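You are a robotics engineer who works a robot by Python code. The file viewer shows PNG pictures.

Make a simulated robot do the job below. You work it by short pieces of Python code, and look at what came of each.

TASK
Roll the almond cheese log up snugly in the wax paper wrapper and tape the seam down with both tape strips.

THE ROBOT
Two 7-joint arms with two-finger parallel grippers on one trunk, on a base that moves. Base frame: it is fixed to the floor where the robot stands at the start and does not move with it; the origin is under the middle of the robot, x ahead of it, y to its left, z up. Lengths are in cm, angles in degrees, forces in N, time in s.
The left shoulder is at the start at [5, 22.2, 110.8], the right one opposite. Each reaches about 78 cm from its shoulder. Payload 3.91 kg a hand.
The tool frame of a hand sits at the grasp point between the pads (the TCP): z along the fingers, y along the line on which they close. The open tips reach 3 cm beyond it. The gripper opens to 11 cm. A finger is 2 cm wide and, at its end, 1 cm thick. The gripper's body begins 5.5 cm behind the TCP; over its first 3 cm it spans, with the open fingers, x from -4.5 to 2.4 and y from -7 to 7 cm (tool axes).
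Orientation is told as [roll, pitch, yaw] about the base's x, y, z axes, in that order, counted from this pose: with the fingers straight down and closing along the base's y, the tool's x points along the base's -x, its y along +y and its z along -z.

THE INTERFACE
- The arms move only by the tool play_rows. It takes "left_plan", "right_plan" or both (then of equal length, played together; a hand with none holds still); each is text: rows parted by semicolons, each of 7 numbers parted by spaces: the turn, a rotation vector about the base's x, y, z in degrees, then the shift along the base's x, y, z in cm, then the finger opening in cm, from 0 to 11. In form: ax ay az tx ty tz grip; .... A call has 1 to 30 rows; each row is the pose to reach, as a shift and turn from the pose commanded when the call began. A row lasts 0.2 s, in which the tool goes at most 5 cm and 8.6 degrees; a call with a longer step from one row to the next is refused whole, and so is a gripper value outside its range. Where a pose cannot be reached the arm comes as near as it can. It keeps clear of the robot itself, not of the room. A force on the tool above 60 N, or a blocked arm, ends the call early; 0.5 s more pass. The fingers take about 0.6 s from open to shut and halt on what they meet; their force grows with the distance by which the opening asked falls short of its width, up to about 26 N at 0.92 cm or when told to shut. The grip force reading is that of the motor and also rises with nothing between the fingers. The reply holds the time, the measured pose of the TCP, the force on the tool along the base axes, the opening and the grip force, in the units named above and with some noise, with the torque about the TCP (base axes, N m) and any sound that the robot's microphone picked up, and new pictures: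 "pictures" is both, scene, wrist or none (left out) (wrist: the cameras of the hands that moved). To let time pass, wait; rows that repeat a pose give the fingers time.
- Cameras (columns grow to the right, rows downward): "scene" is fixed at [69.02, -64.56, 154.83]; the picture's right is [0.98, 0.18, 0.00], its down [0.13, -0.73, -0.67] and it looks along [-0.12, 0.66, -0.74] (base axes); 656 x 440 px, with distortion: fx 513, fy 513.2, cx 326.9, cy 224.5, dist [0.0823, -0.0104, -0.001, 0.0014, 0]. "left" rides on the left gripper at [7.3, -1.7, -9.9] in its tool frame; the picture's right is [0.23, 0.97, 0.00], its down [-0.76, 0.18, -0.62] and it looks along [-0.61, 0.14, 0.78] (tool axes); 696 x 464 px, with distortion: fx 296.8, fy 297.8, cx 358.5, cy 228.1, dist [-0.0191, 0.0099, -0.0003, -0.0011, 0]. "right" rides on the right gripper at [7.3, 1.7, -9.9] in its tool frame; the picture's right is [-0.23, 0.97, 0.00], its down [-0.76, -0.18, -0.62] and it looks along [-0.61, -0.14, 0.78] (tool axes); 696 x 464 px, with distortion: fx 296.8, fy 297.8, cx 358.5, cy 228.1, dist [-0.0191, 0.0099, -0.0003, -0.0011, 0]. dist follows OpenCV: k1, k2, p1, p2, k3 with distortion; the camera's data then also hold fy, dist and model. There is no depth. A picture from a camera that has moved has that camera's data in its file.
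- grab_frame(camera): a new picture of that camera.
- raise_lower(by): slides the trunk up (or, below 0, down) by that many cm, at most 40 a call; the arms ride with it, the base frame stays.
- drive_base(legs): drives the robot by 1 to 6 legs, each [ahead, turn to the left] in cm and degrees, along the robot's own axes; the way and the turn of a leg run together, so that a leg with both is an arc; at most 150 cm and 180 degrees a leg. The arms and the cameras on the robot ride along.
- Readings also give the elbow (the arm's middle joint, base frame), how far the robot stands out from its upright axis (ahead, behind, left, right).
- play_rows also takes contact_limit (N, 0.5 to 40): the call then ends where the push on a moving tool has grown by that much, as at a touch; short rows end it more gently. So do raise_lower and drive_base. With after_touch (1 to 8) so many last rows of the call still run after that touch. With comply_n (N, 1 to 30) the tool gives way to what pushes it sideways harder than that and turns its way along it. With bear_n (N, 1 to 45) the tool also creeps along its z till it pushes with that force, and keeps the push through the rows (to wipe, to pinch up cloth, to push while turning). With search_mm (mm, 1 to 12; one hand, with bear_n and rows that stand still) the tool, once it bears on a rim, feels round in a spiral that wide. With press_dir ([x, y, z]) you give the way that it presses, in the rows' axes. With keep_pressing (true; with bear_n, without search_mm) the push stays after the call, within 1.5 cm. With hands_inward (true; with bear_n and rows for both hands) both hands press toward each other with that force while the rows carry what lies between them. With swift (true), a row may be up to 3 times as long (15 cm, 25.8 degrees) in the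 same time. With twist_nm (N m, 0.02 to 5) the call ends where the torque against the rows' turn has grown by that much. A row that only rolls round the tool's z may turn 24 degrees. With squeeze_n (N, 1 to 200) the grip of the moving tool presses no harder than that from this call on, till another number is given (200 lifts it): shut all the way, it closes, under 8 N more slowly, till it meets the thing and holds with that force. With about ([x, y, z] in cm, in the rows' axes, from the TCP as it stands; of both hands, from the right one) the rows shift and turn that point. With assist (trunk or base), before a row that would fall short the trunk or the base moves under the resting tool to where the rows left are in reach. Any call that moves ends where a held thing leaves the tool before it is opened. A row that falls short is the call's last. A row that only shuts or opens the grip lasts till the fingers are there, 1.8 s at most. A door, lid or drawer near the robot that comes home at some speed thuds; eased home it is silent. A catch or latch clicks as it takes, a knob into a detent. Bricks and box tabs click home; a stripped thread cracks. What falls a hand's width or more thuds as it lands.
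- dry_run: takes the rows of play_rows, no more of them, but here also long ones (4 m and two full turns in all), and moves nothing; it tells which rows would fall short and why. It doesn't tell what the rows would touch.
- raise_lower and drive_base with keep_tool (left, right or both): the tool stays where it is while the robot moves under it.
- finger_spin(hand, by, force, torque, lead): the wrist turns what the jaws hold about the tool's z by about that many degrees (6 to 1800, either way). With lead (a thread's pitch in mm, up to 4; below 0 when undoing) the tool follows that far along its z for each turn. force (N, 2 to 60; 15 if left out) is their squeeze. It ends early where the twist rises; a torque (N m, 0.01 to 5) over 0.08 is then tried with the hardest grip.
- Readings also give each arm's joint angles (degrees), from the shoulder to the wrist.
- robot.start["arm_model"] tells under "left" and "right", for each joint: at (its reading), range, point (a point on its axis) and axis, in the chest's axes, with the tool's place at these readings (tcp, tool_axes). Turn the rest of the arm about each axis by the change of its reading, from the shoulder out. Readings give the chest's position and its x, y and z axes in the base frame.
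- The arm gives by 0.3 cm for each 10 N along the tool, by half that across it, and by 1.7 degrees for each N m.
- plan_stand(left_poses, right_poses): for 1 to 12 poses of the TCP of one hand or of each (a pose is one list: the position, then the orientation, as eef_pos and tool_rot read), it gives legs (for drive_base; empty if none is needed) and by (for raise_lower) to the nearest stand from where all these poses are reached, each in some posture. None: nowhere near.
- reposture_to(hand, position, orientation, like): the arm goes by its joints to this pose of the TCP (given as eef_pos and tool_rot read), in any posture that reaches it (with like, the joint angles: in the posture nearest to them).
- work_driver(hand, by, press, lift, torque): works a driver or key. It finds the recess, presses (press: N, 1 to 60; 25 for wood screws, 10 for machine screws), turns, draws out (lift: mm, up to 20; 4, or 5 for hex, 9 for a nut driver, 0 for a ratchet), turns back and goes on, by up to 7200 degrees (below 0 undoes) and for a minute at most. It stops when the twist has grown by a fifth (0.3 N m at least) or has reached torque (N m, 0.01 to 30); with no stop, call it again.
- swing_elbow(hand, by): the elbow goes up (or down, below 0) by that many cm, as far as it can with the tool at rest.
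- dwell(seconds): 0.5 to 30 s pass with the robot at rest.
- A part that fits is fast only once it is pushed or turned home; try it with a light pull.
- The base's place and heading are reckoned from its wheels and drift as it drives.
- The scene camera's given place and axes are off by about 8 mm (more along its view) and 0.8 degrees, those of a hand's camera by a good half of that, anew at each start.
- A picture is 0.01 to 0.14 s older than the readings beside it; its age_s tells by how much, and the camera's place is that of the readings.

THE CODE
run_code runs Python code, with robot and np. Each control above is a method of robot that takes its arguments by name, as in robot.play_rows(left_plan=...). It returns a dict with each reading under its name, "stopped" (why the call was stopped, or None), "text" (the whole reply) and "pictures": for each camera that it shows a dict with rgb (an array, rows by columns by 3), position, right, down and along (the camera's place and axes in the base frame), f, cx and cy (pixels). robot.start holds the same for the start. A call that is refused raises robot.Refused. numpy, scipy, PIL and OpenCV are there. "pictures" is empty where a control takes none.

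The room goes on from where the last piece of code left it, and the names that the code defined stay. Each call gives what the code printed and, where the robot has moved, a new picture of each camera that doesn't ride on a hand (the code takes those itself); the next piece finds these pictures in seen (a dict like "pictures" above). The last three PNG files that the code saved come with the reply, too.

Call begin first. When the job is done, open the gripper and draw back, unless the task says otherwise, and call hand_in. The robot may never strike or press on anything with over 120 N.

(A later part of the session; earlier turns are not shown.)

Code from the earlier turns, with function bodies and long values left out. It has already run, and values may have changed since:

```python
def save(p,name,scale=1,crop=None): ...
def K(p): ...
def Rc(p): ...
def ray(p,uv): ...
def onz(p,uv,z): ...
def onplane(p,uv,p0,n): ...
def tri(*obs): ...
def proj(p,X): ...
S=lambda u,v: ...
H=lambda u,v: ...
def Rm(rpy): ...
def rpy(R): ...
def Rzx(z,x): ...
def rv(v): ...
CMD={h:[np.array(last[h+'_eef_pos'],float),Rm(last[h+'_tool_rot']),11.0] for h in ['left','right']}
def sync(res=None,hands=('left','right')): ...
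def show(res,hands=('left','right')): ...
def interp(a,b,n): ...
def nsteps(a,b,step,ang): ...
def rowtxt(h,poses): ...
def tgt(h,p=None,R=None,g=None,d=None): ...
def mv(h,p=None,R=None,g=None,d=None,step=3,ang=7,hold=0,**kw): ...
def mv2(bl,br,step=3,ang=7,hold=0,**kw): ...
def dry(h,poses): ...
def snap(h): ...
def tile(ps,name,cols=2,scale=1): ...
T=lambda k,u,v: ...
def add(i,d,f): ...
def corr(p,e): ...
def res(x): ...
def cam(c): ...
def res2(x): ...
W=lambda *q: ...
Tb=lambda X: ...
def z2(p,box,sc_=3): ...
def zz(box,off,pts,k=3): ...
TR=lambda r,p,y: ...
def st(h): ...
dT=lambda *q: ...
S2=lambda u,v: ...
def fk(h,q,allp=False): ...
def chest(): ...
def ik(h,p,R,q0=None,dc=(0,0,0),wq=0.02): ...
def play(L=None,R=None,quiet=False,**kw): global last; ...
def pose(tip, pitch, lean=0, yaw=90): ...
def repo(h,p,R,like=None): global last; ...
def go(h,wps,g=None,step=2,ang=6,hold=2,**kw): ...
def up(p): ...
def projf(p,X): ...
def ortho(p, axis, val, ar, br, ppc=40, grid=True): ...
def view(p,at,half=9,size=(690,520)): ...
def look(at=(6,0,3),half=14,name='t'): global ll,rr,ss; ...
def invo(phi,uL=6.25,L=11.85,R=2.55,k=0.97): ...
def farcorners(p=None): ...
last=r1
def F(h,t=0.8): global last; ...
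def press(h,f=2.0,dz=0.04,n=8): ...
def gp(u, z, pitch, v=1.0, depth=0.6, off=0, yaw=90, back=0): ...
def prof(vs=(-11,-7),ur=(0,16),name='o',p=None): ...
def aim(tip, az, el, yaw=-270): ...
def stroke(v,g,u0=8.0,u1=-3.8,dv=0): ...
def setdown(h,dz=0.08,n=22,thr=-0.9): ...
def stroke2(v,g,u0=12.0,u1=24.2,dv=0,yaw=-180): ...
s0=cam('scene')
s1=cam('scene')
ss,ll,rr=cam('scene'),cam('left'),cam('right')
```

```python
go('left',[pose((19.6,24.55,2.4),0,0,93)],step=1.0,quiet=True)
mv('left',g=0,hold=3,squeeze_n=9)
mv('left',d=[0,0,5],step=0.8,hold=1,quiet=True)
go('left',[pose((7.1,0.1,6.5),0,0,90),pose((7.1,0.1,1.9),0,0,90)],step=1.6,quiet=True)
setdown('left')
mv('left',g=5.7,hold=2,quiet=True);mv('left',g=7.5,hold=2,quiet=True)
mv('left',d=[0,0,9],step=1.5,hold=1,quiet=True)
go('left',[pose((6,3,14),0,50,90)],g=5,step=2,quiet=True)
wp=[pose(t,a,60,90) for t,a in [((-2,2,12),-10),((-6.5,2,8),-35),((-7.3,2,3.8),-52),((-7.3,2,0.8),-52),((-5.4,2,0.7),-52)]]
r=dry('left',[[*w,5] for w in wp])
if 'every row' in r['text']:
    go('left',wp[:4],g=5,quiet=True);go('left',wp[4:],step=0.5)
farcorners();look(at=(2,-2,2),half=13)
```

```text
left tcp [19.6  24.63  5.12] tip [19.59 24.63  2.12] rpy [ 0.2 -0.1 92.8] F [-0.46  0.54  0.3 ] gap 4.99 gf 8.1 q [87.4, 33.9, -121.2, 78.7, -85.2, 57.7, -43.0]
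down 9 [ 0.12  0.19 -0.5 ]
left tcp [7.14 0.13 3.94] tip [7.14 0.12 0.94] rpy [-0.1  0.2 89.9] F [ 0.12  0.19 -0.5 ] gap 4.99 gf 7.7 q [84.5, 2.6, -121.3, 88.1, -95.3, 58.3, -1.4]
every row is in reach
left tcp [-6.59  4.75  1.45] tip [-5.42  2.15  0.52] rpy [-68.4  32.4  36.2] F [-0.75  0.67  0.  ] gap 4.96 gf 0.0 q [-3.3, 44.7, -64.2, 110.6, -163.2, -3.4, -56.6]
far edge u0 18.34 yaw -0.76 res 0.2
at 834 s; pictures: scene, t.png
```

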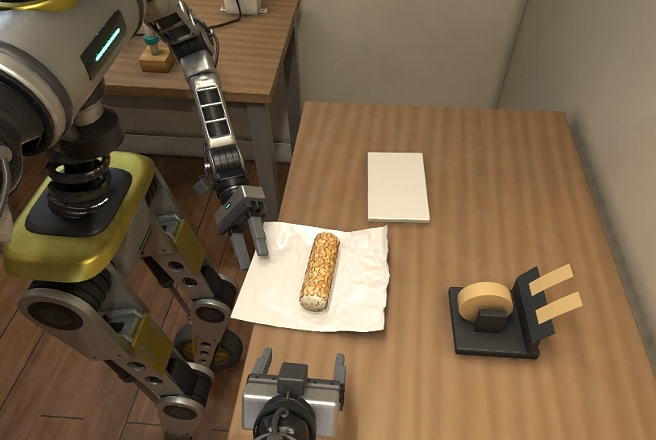

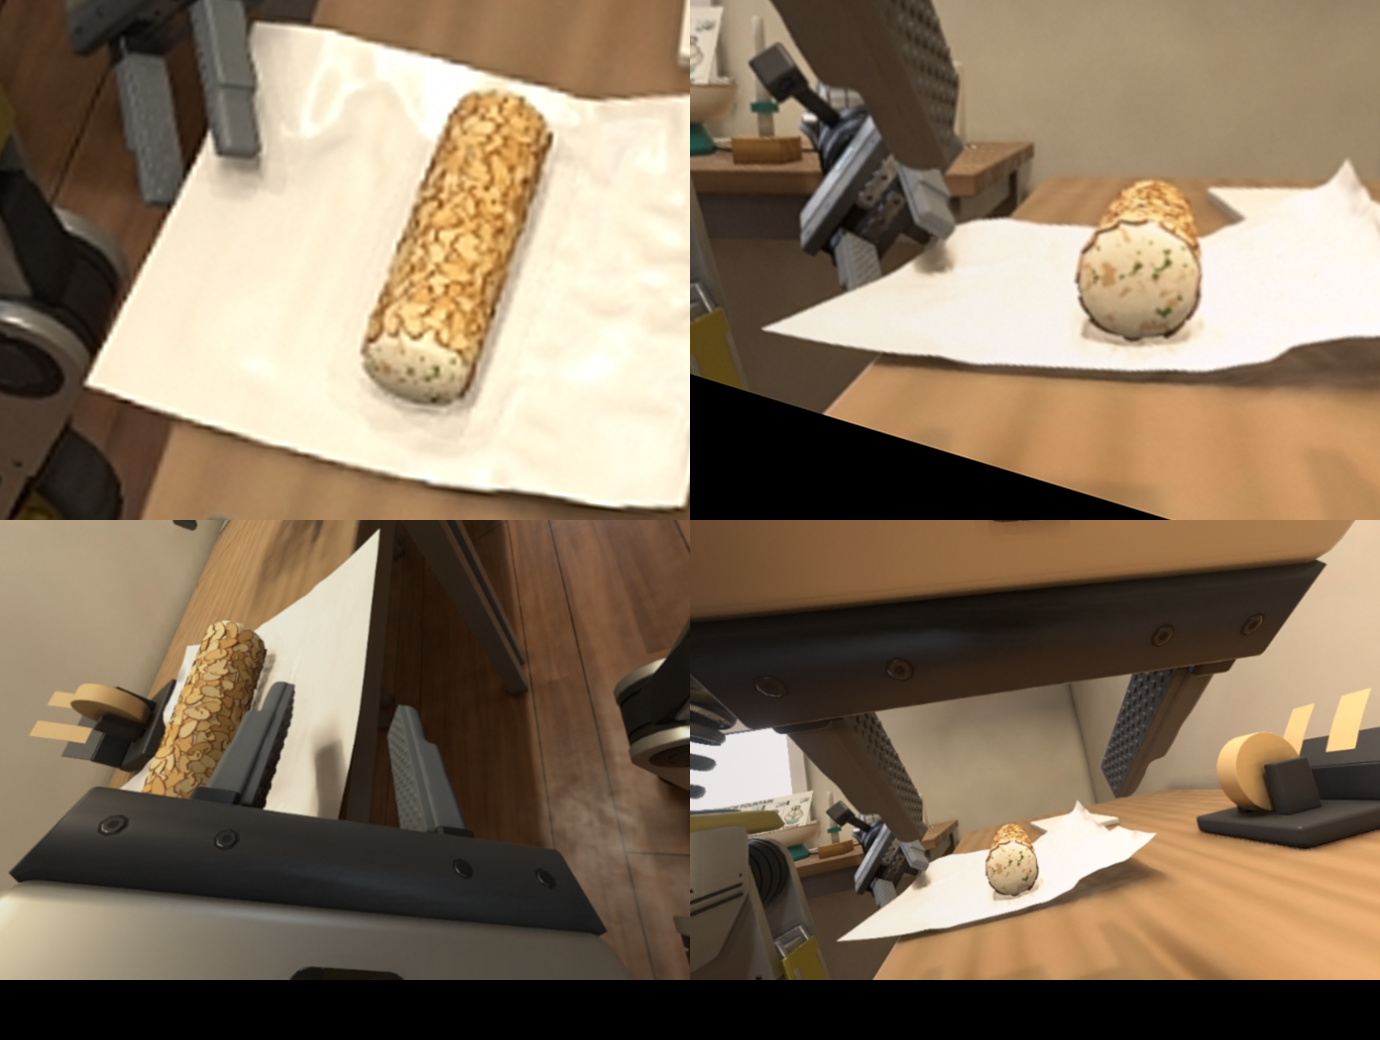

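```python
tile([ortho(ss,'z',2.5,(-9,21),(-14,14),23),ortho(ss,'z',0.3,(-9,21),(-14,14),23)],'o')
```

```text
at 834 s; pictures: o.png
```

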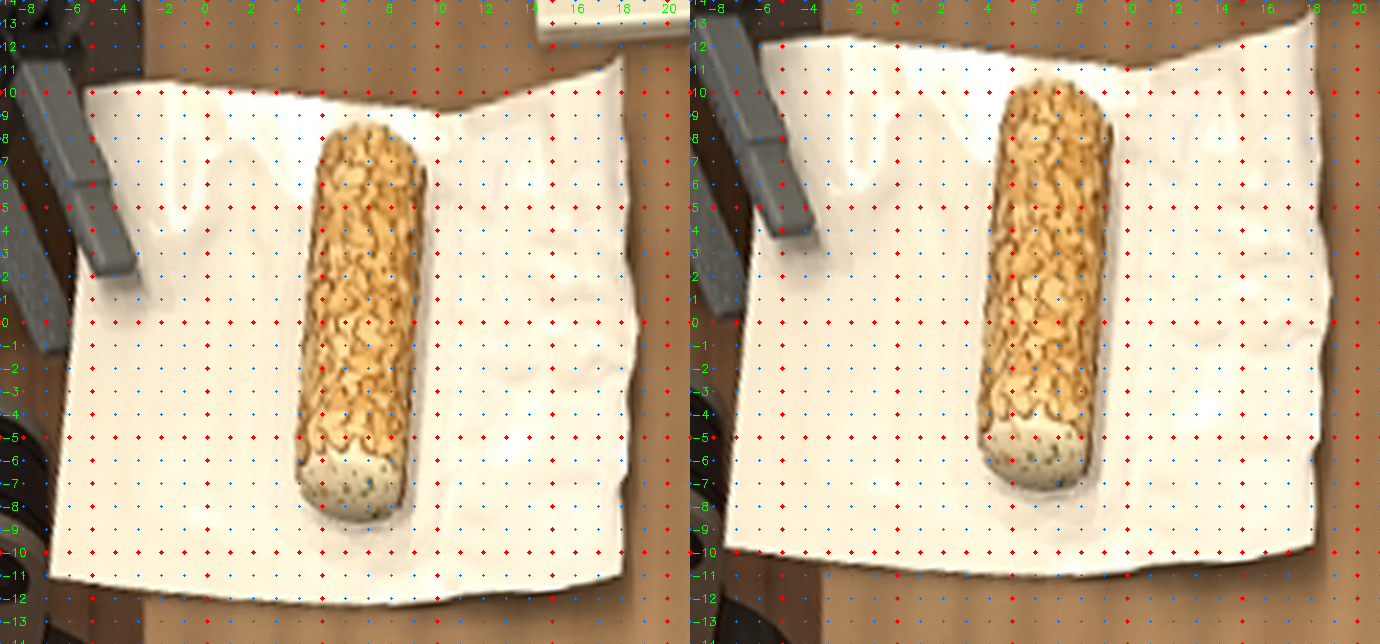

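```python
YW=-4.0;PV=np.array([7.0,0,0])
def yw(pr,a=None):
    a=YW if a is None else a
    Q=rv([0,0,a]);c=W(PV);return (c+Q@(pr[0]-c),Q@pr[1])+tuple(pr[2:])
go('left',[yw(pose((-5.4,2,0.65),-52,60,90))],step=0.3,ang=1.5)
go('left',[(CMD['left'][0],CMD['left'][1],g) for g in (4,3,2,1.2,0.6,0,0)],squeeze_n=12)
wp=[]
for phi in range(10,71,10):
    u,z=invo(phi,uL=6.9,L=12.35);wp.append(yw(pose((u,2.0,z),max(-52,phi-90),60,90)))
go('left',wp,step=0.6,ang=4)
farcorners();look(at=(5,-2,4),half=12)
```

```text
left tcp [-6.34  5.53  1.37] tip [-5.33  2.86  0.45] rpy [-68.9  32.   32.4] F [0.35 0.57 0.3 ] gap 4.96 gf 0.1 q [6.6, 48.4, -74.2, 109.5, -150.5, -7.4, -65.0]
left tcp [-6.26  5.61  1.33] tip [-5.27  2.93  0.41] rpy [-68.7  32.1  32.1] F [ 0.07 -0.41  0.2 ] gap 0.14 gf 15.1 q [7.5, 48.6, -75.0, 109.4, -150.6, -7.5, -64.4]
left tcp [ 1.17  5.07 11.27] tip [1.48 2.44 9.86] rpy [-36.   54.6  55.1] F [-0.13 -0.39 -0.6 ] gap 0.14 gf 14.8 q [38.3, 52.2, -78.9, 120.1, -97.4, 21.8, -62.2]
far edge u0 18.29 yaw -1.17 res 0.24
at 845 s; pictures: scene, t.png
```

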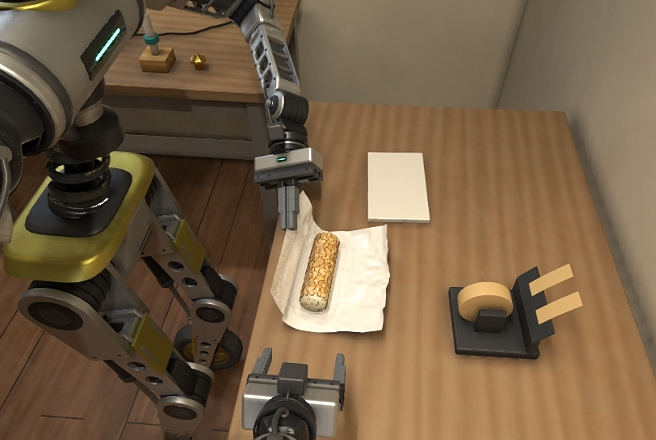

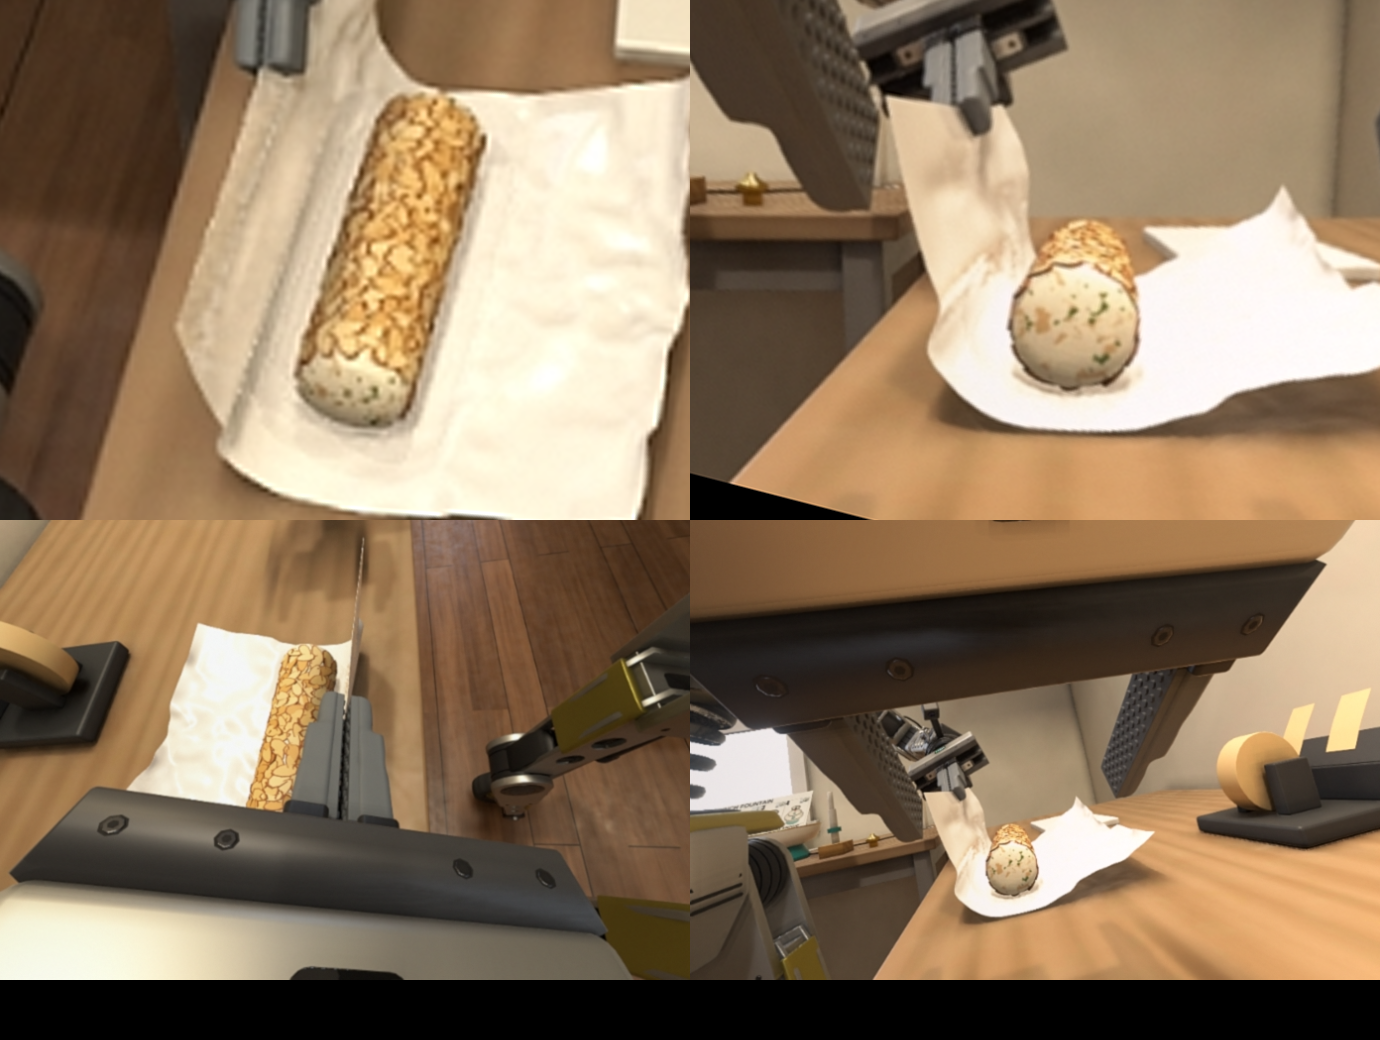

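```python
wp=[]
for phi in range(80,131,10):
    u,z=invo(phi,uL=6.9,L=12.35);wp.append(yw(pose((u,1.9,z),min(55,phi-90),60,90)))
go('left',wp,step=0.4,ang=3)
farcorners();look(at=(6,-2,4),half=12);prof()
```

```text
left tcp [10.19  4.29  9.9 ] tip [9.03 1.77 8.76] rpy [ 59.4  41.5 133.9] F [-0.35 -0.57  0.3 ] gap 0.14 gf 15.4 q [49.9, 29.2, -73.1, 72.8, -50.9, 68.4, -52.5]
far edge u0 18.31 yaw -1.55 res 0.24
at 851 s; pictures: scene, t.png, o.png
```

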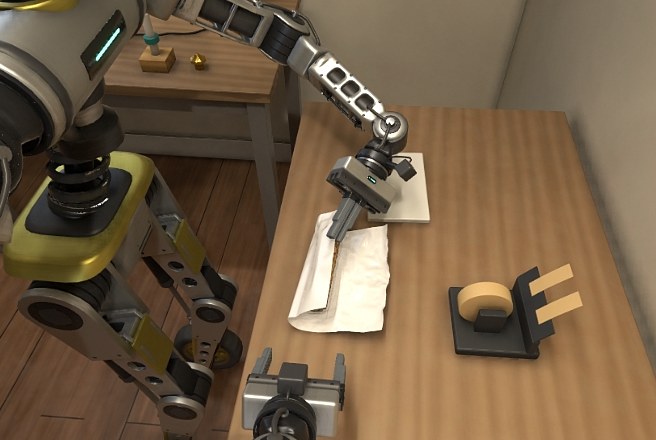

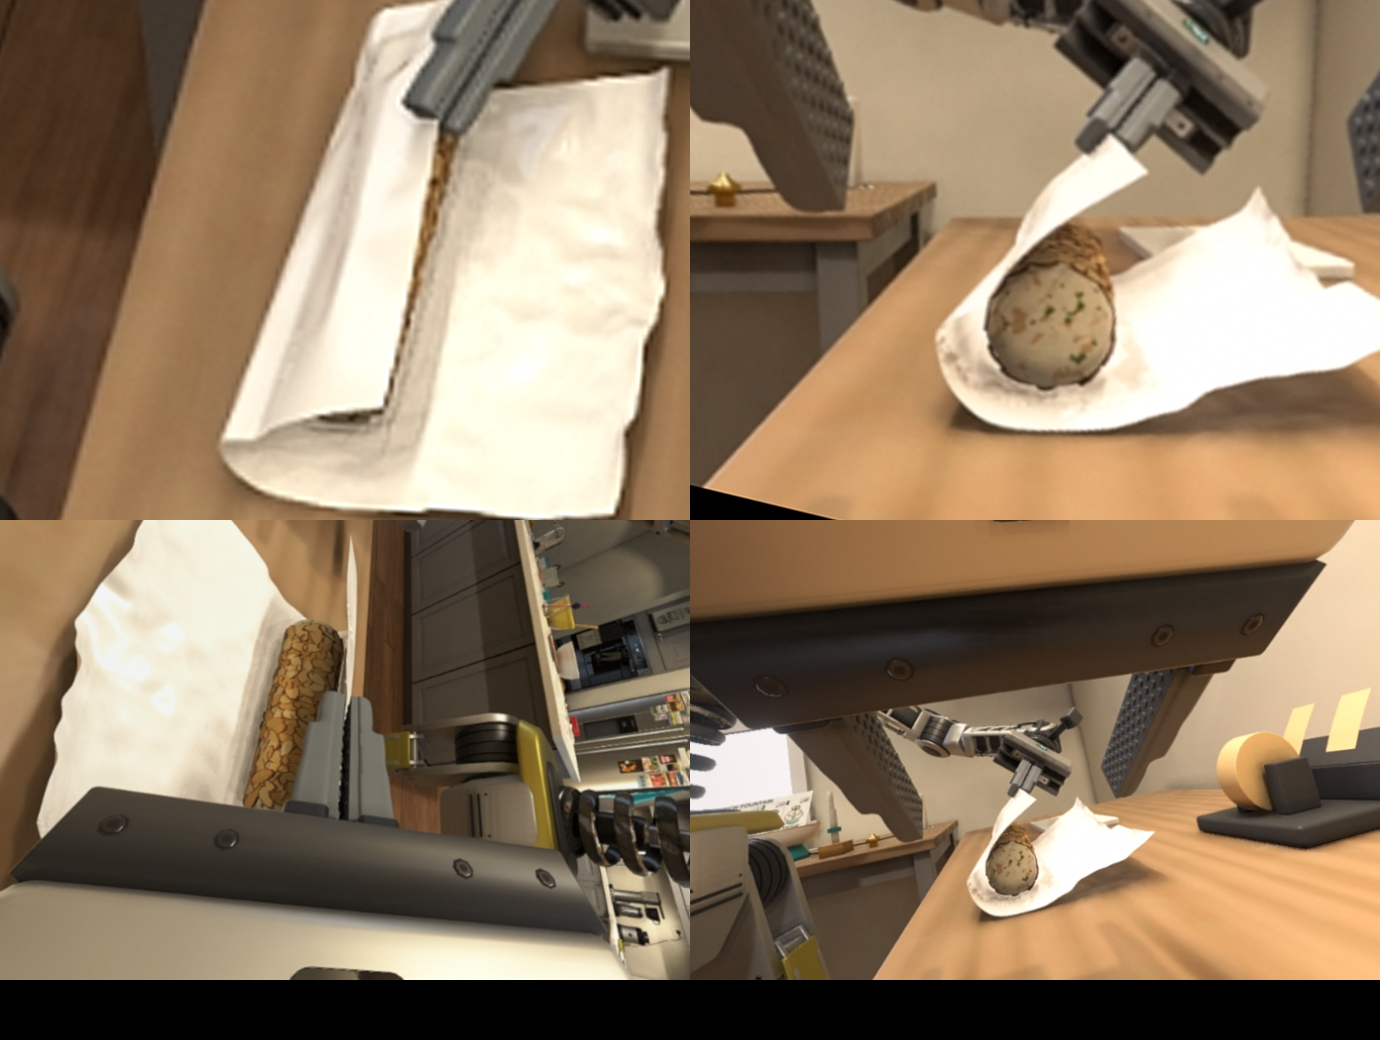

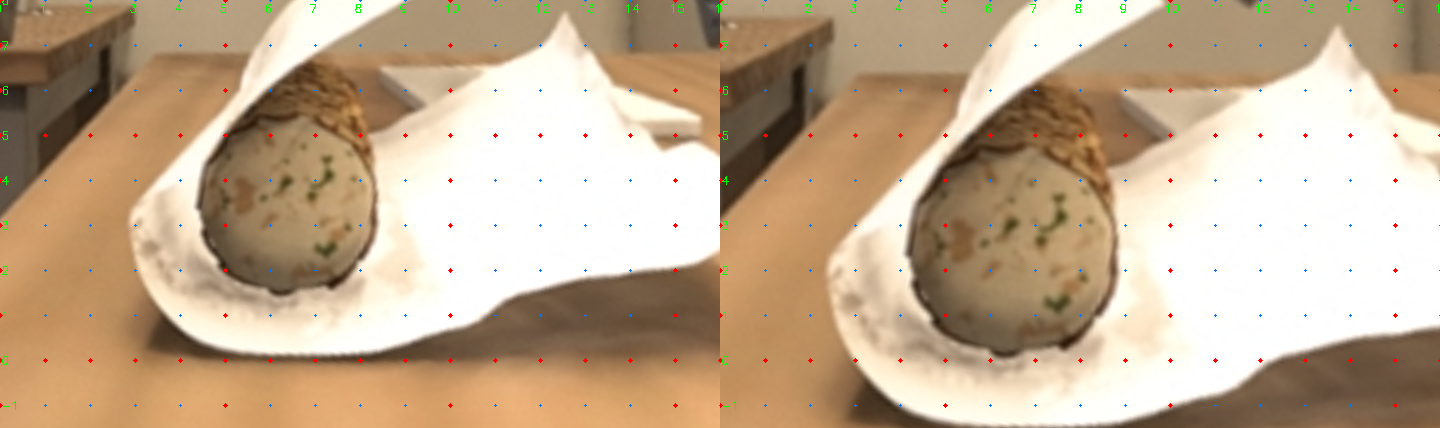

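```python
wp=[]
for phi in (140,150,158):
    u,z=invo(phi,uL=7.0,L=12.4,k=1.0);wp.append(yw(pose((u,1.9,z),min(52,phi-90),60,90)))
wp.append(yw(pose((11.8,1.9,6.3),52,60,90)))
go('left',wp,step=0.2,ang=2)
farcorners();look(at=(7,-2,4),half=12);prof()
```

```text
left tcp [13.16  4.05  6.96] tip [11.79  1.55  6.05] rpy [ 68.8  32.7 139.5] F [0.34 0.47 0.4 ] gap 0.14 gf 15.1 q [51.6, 16.8, -73.3, 46.2, -46.1, 82.1, -55.1]
far edge u0 18.46 yaw -3.24 res 0.14
at 856 s; pictures: scene, t.png, o.png
```

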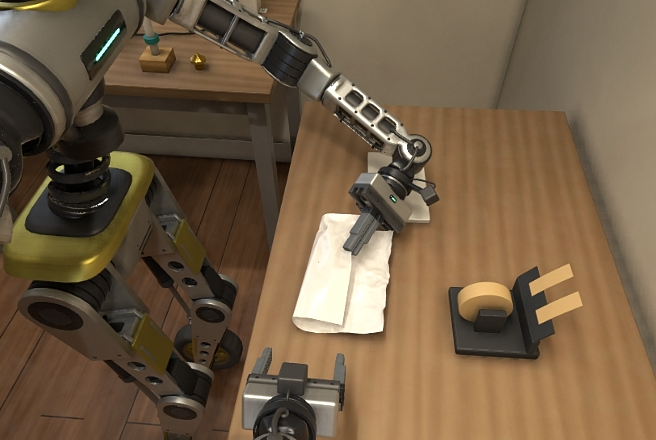

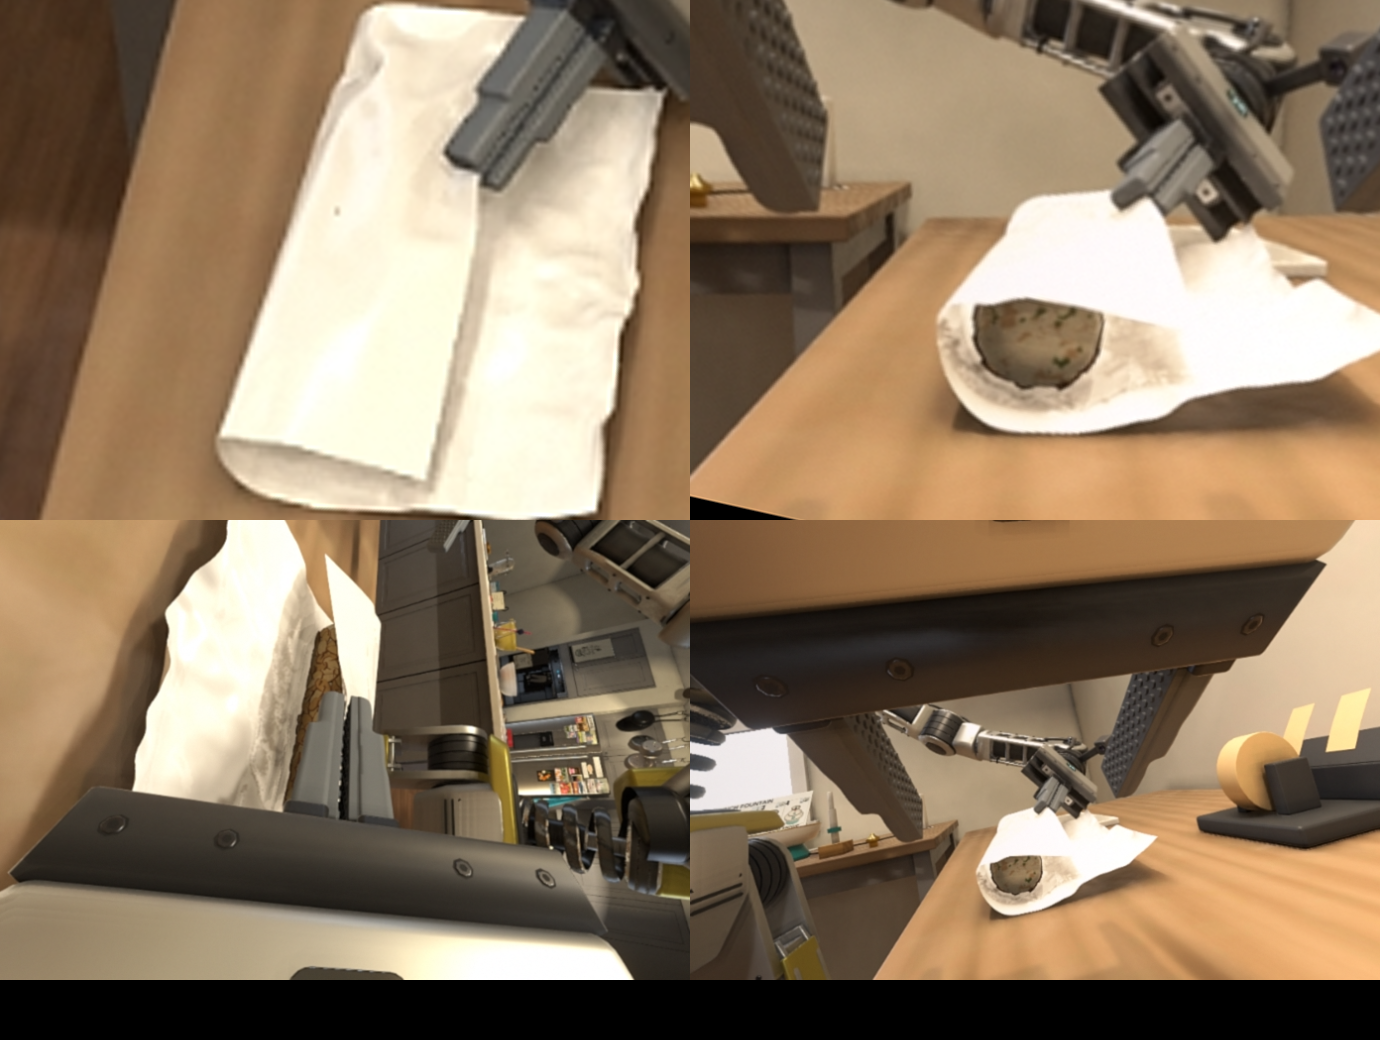

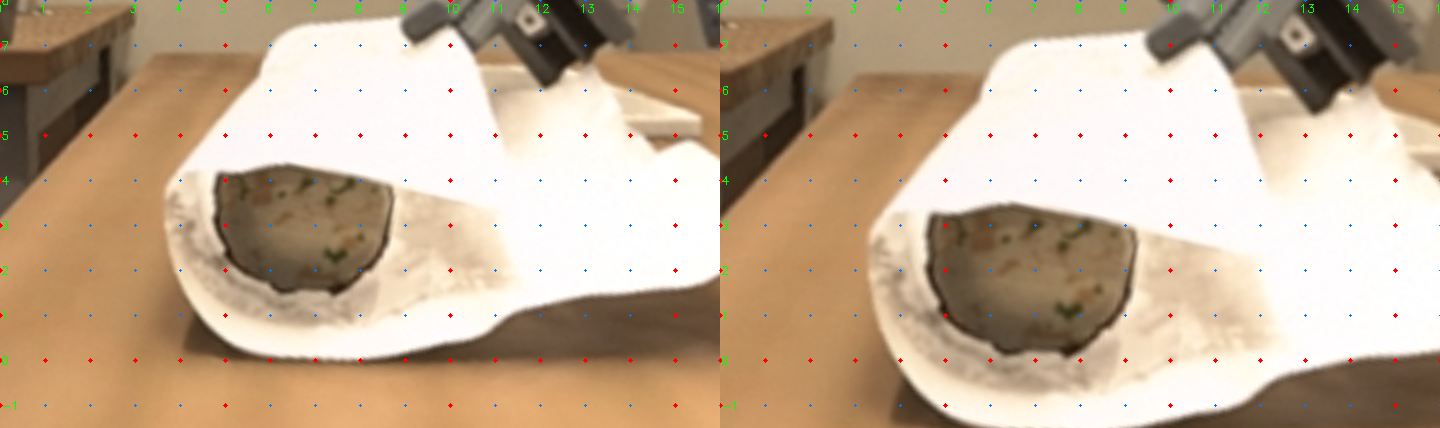

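```python
mv('right',g=0,hold=7,quiet=True,squeeze_n=200);print(last['right_finger_gap'])
assert last['right_finger_gap']<0.2
go('right',[yw(pose((7.2,-10,9),0,-55,-270)),yw(pose((7.15,-4.4,7.0),0,-55,-270))],step=1.0,quiet=True)
mv('right',d=[0,0,-1.6],step=0.06,contact_limit=2.5)
press('right',2.2)
go('left',[(CMD['left'][0],CMD['left'][1],1.6)],hold=3,quiet=True,squeeze_n=200)
go('left',[yw(pose((14.3,3,7.6),52,60,90)),yw(pose((14.5,6,11.5),40,55,90))],step=0.6,quiet=True)
print(F('right'))
look(at=(7,-3,4),half=11);prof()
```

```text
0.01
STOPPED stopped in row 20 (right hand): the force on the tool changed by as much as was asked; the commanded pose now 
right tcp [ 6.72 -6.68  7.61] tip [ 6.89 -4.22  5.9 ] rpy [  0.2 -55.3  85.9] F [-0.09  0.11  0.8 ] gap 0.01 gf 20.7 q [15.9, 43.8, -40.2, 104.5, -88.6, 55.0, 115.5]
press right 2 [-0.58 -0.85  2.5 ]
right tcp [ 6.72 -6.68  7.6 ] tip [ 6.89 -4.22  5.89] rpy [  0.2 -55.3  86. ] F [-0.58 -0.85  2.5 ] gap 0.01 gf 20.6 q [15.9, 43.8, -40.2, 104.4, -88.6, 54.9, 115.3]
[-0.69 -1.04  2.6 ]
at 876 s; pictures: scene, t.png, o.png
```

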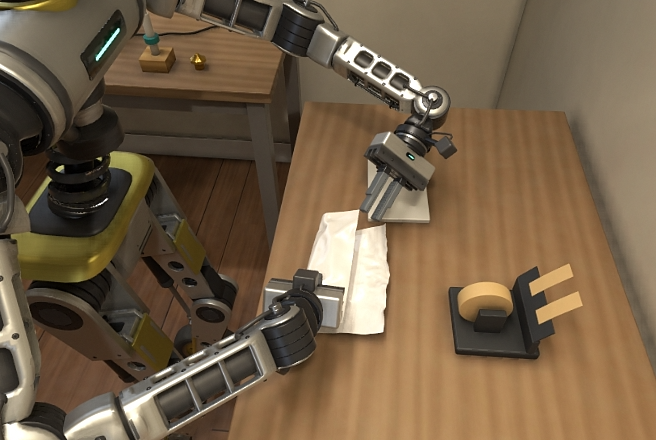

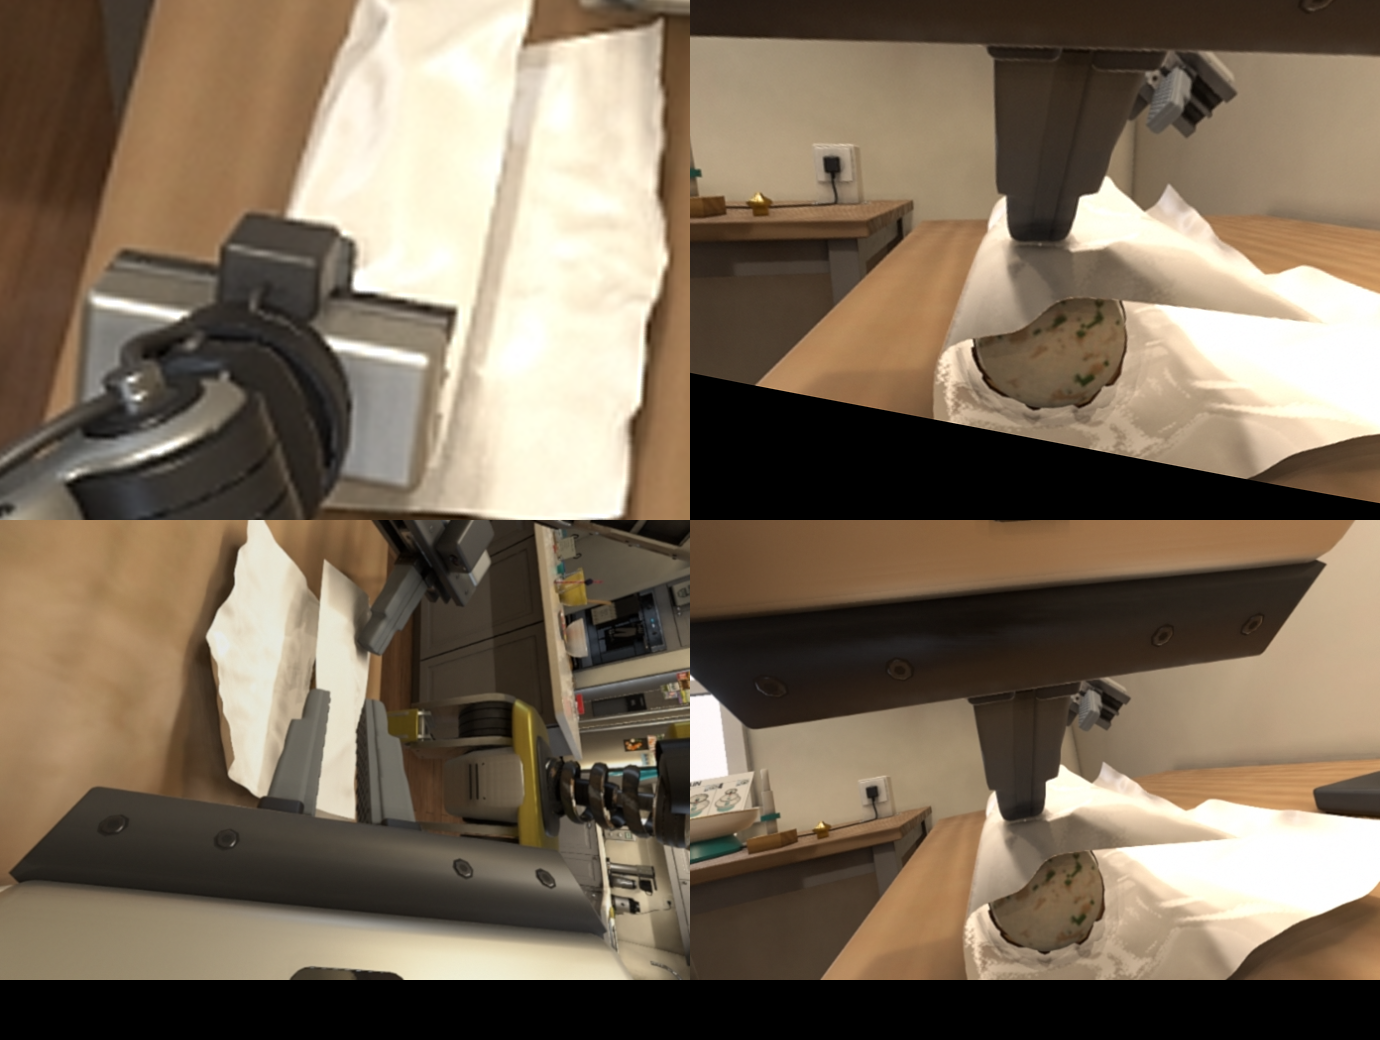

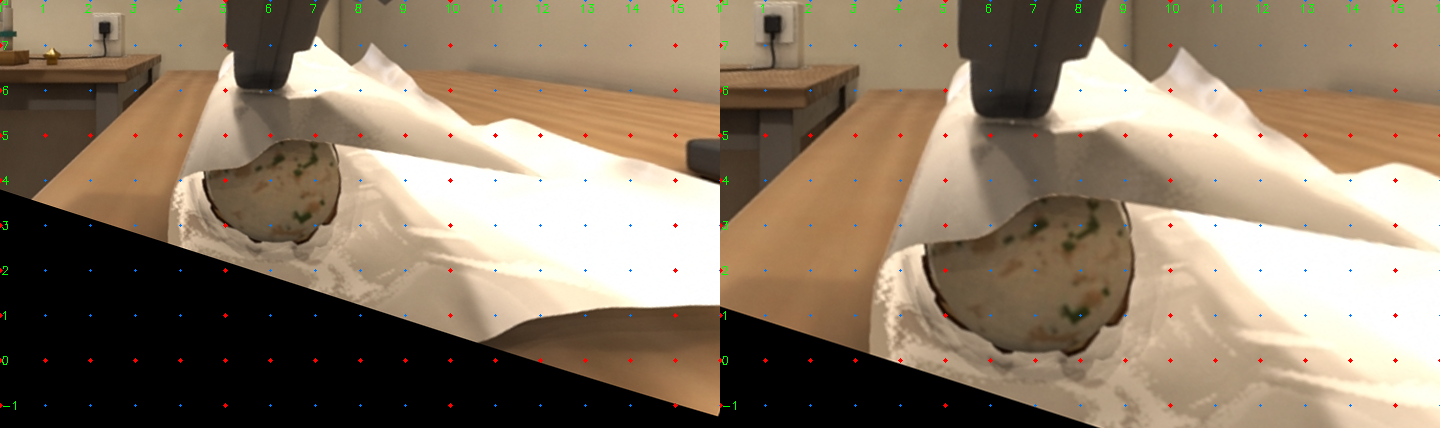

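```python
mv('right',d=rv([0,0,YW])@dT(1.1,0,0),step=0.1,hold=1);print(F('right'))
mv('left',g=6,hold=3,quiet=True)
UL=7.95
wp=[yw(pose((10,8,14),10,30,90)),yw(gp(UL,2.5,-24,v=5,back=10)),yw(gp(UL,2.5,-24,v=1.2,back=6.5))]
go('left',wp,quiet=True)
go('left',[yw(gp(UL,2.5,-24,v=1.2,back=3.5))],step=0.4)
look(at=(8,-3,4),half=11);prof()
```

```text
right tcp [ 7.76 -6.78  7.63] tip [ 7.93 -4.31  5.92] rpy [ -0.  -55.3  86. ] F [ 0.39 -0.13  3.6 ] gap 0.01 gf 20.1 q [17.5, 42.8, -40.2, 102.3, -87.9, 56.0, 114.6]
[0.76 0.64 3.6 ]
left tcp [5.5  1.39 7.6 ] tip [6.72 1.3  4.86] rpy [-24.1  -0.1  85.6] F [-1.08  0.29  0.6 ] gap 5.99 gf 0.1 q [69.9, 12.8, -106.3, 110.3, -139.9, 83.3, 12.9]
at 887 s; pictures: scene, t.png, o.png
```

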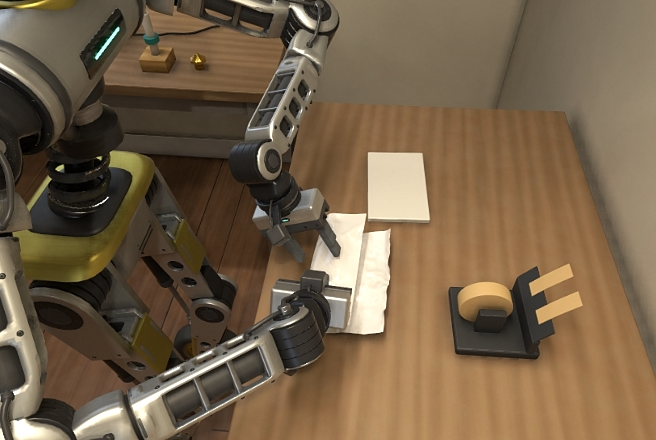

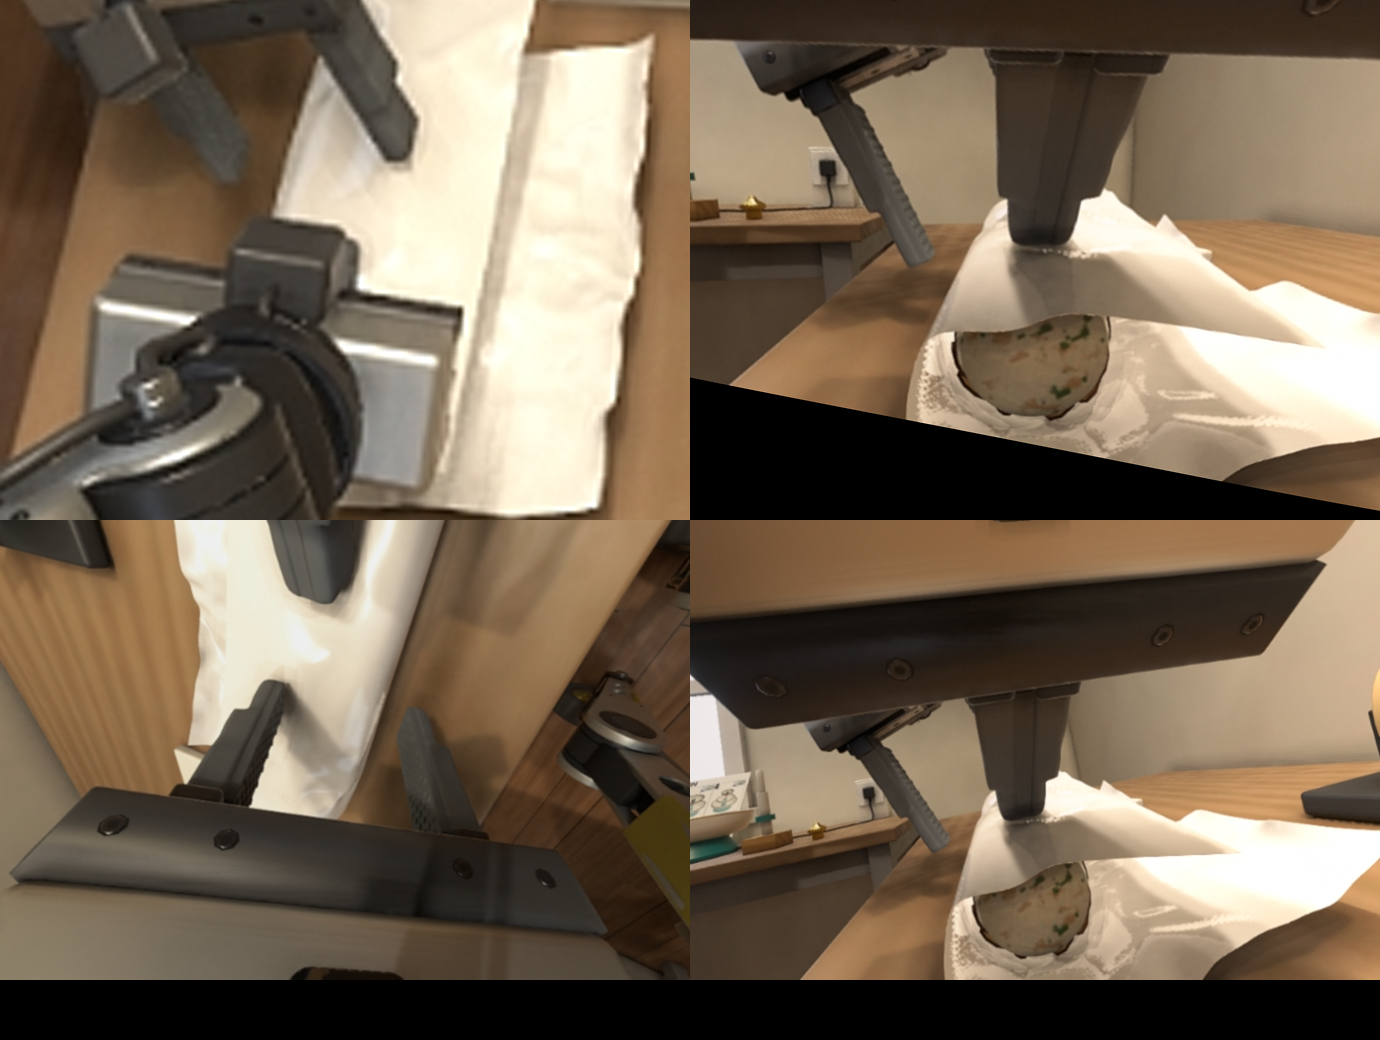

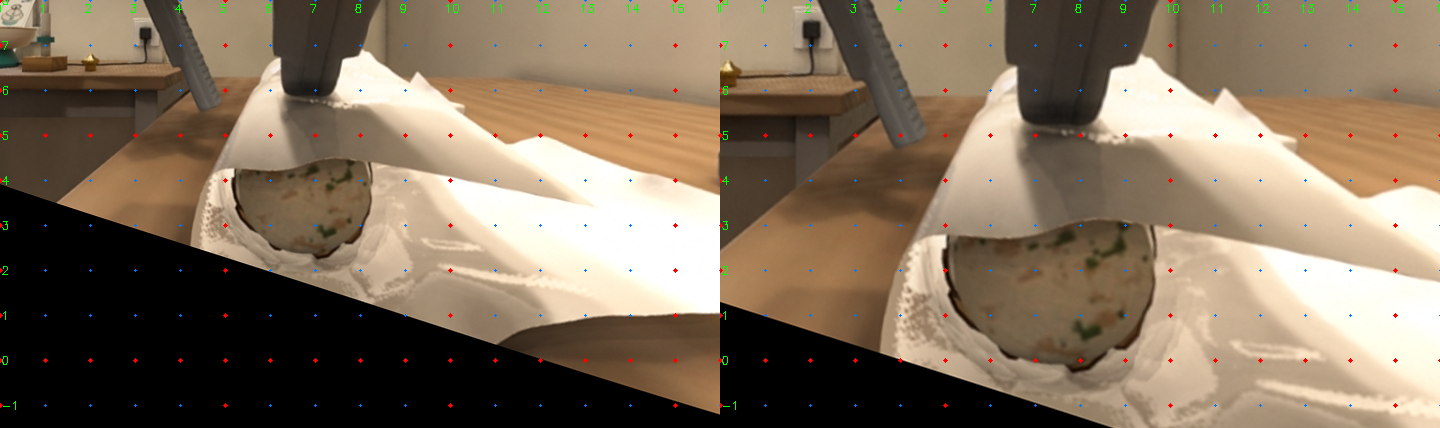

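```python
go('left',[yw(gp(UL,2.5,-24,v=1.2,back=0.3))],step=0.12,contact_limit=3.5,hold=0)
print(F('left'),F('right'))
look(at=(9,0,4),half=12);prof()
```

```text
left tcp [6.75 1.2  4.75] tip [7.97 1.11 2.01] rpy [-24.1  -0.1  85.6] F [-0.14 -0.49  0.1 ] gap 5.99 gf 0.2 q [67.6, 12.0, -108.0, 104.4, -142.1, 78.8, 11.2]
[-0.39  0.13  0.9 ] [0.72 0.24 3.5 ]
at 894 s; pictures: scene, t.png, o.png
```

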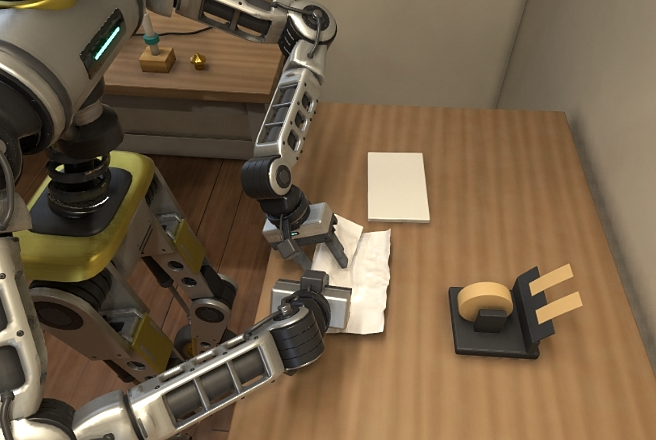

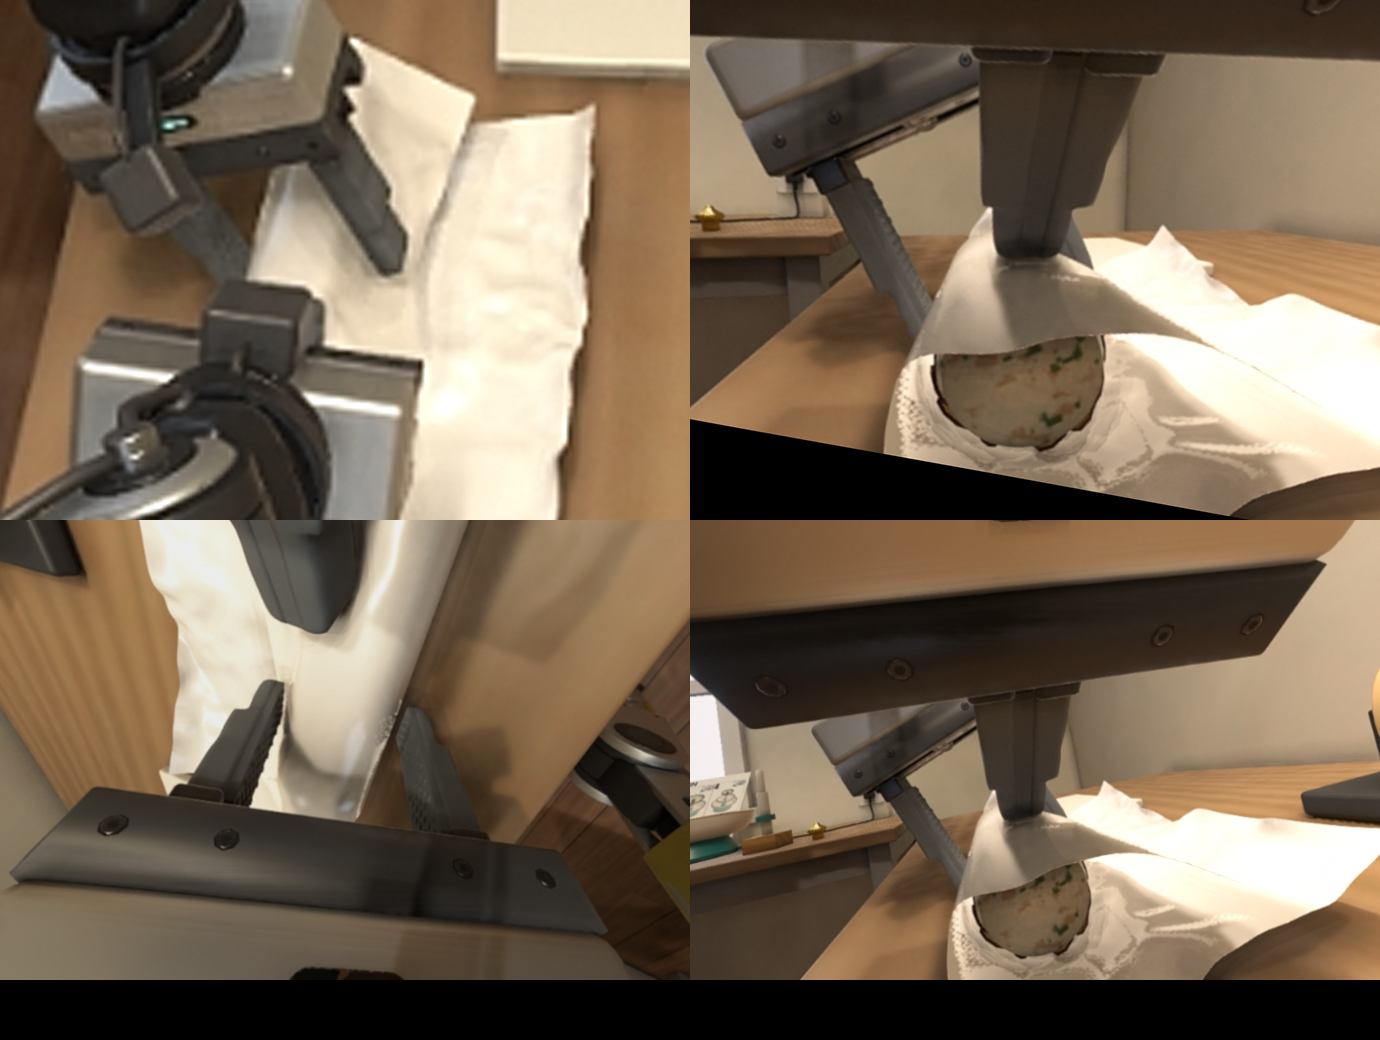

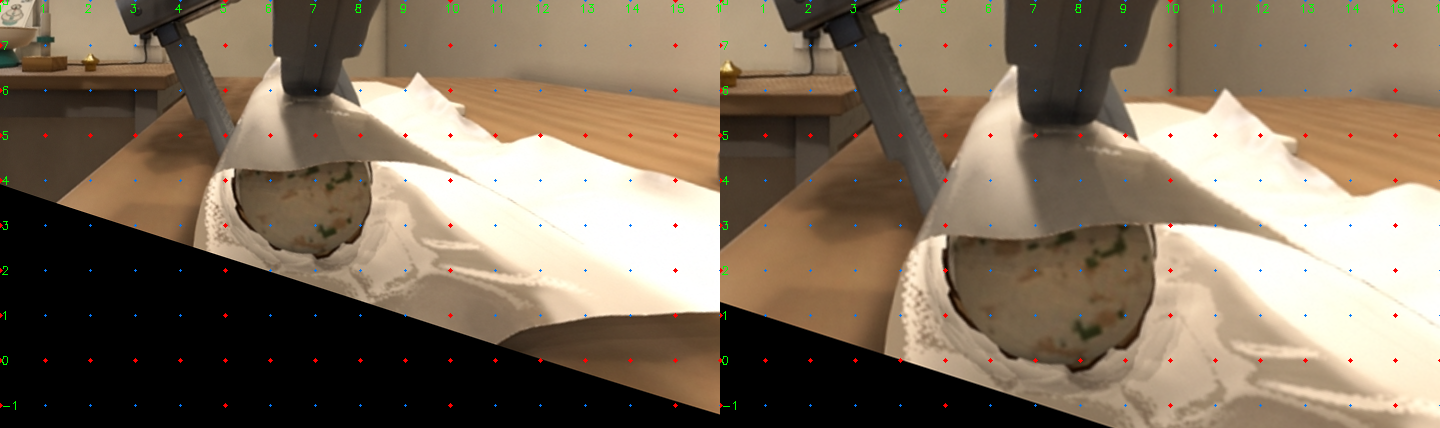

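```python
mv('left',g=5.6,hold=2,quiet=True,squeeze_n=11)
DEP=0.85
go('left',[yw(gp(UL,2.5,-24,v=1.2,depth=DEP))],step=0.08,contact_limit=3,hold=0)
mv('left',g=0,hold=2,squeeze_n=11)
print(F('left'),F('right'))
mv('right',d=[0,0,1.5],step=0.5,quiet=True)
go('right',[yw(pose((8.5,-15,8.5),0,-58,-270)),yw(pose((8.8,-17,6.8),0,-62,-270))],step=1.5,quiet=True)
mv('right',g=10,hold=5,quiet=True)
go('left',[yw(gp(UL,5.4,-24,v=1.2,depth=DEP))],step=0.3)
print(F('left'))
look(at=(9,-3,4),half=11);prof()
```

```text
STOPPED stopped in row 7 (left hand): the force on the tool changed by as much as was asked; the commanded pose now li
left tcp [6.97 1.25 4.32] tip [8.19 1.16 1.58] rpy [-24.1  -0.1  85.6] F [ 0.58 -0.25  0.5 ] gap 5.58 gf 0.0 q [67.3, 12.0, -108.2, 103.5, -142.4, 78.0, 10.8]
left tcp [6.99 1.26 4.33] tip [8.21 1.17 1.59] rpy [-24.1  -0.1  85.8] F [-0.13 -0.39 -0.4 ] gap 5.06 gf 9.8 q [67.3, 12.0, -108.1, 103.5, -142.5, 78.1, 10.9]
[ 0.09 -0.11 -0.7 ] [ 0.16 -0.52  0.  ]
left tcp [7.17 1.08 7.25] tip [8.39 1.   4.51] rpy [-24.   -0.2  85.7] F [ 0.3  -0.03 -2.6 ] gap 5.04 gf 9.8 q [70.1, 12.5, -105.7, 106.9, -139.1, 81.2, 10.3]
[-0.23  0.82 -2.8 ]
at 909 s; pictures: scene, t.png, o.png
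```

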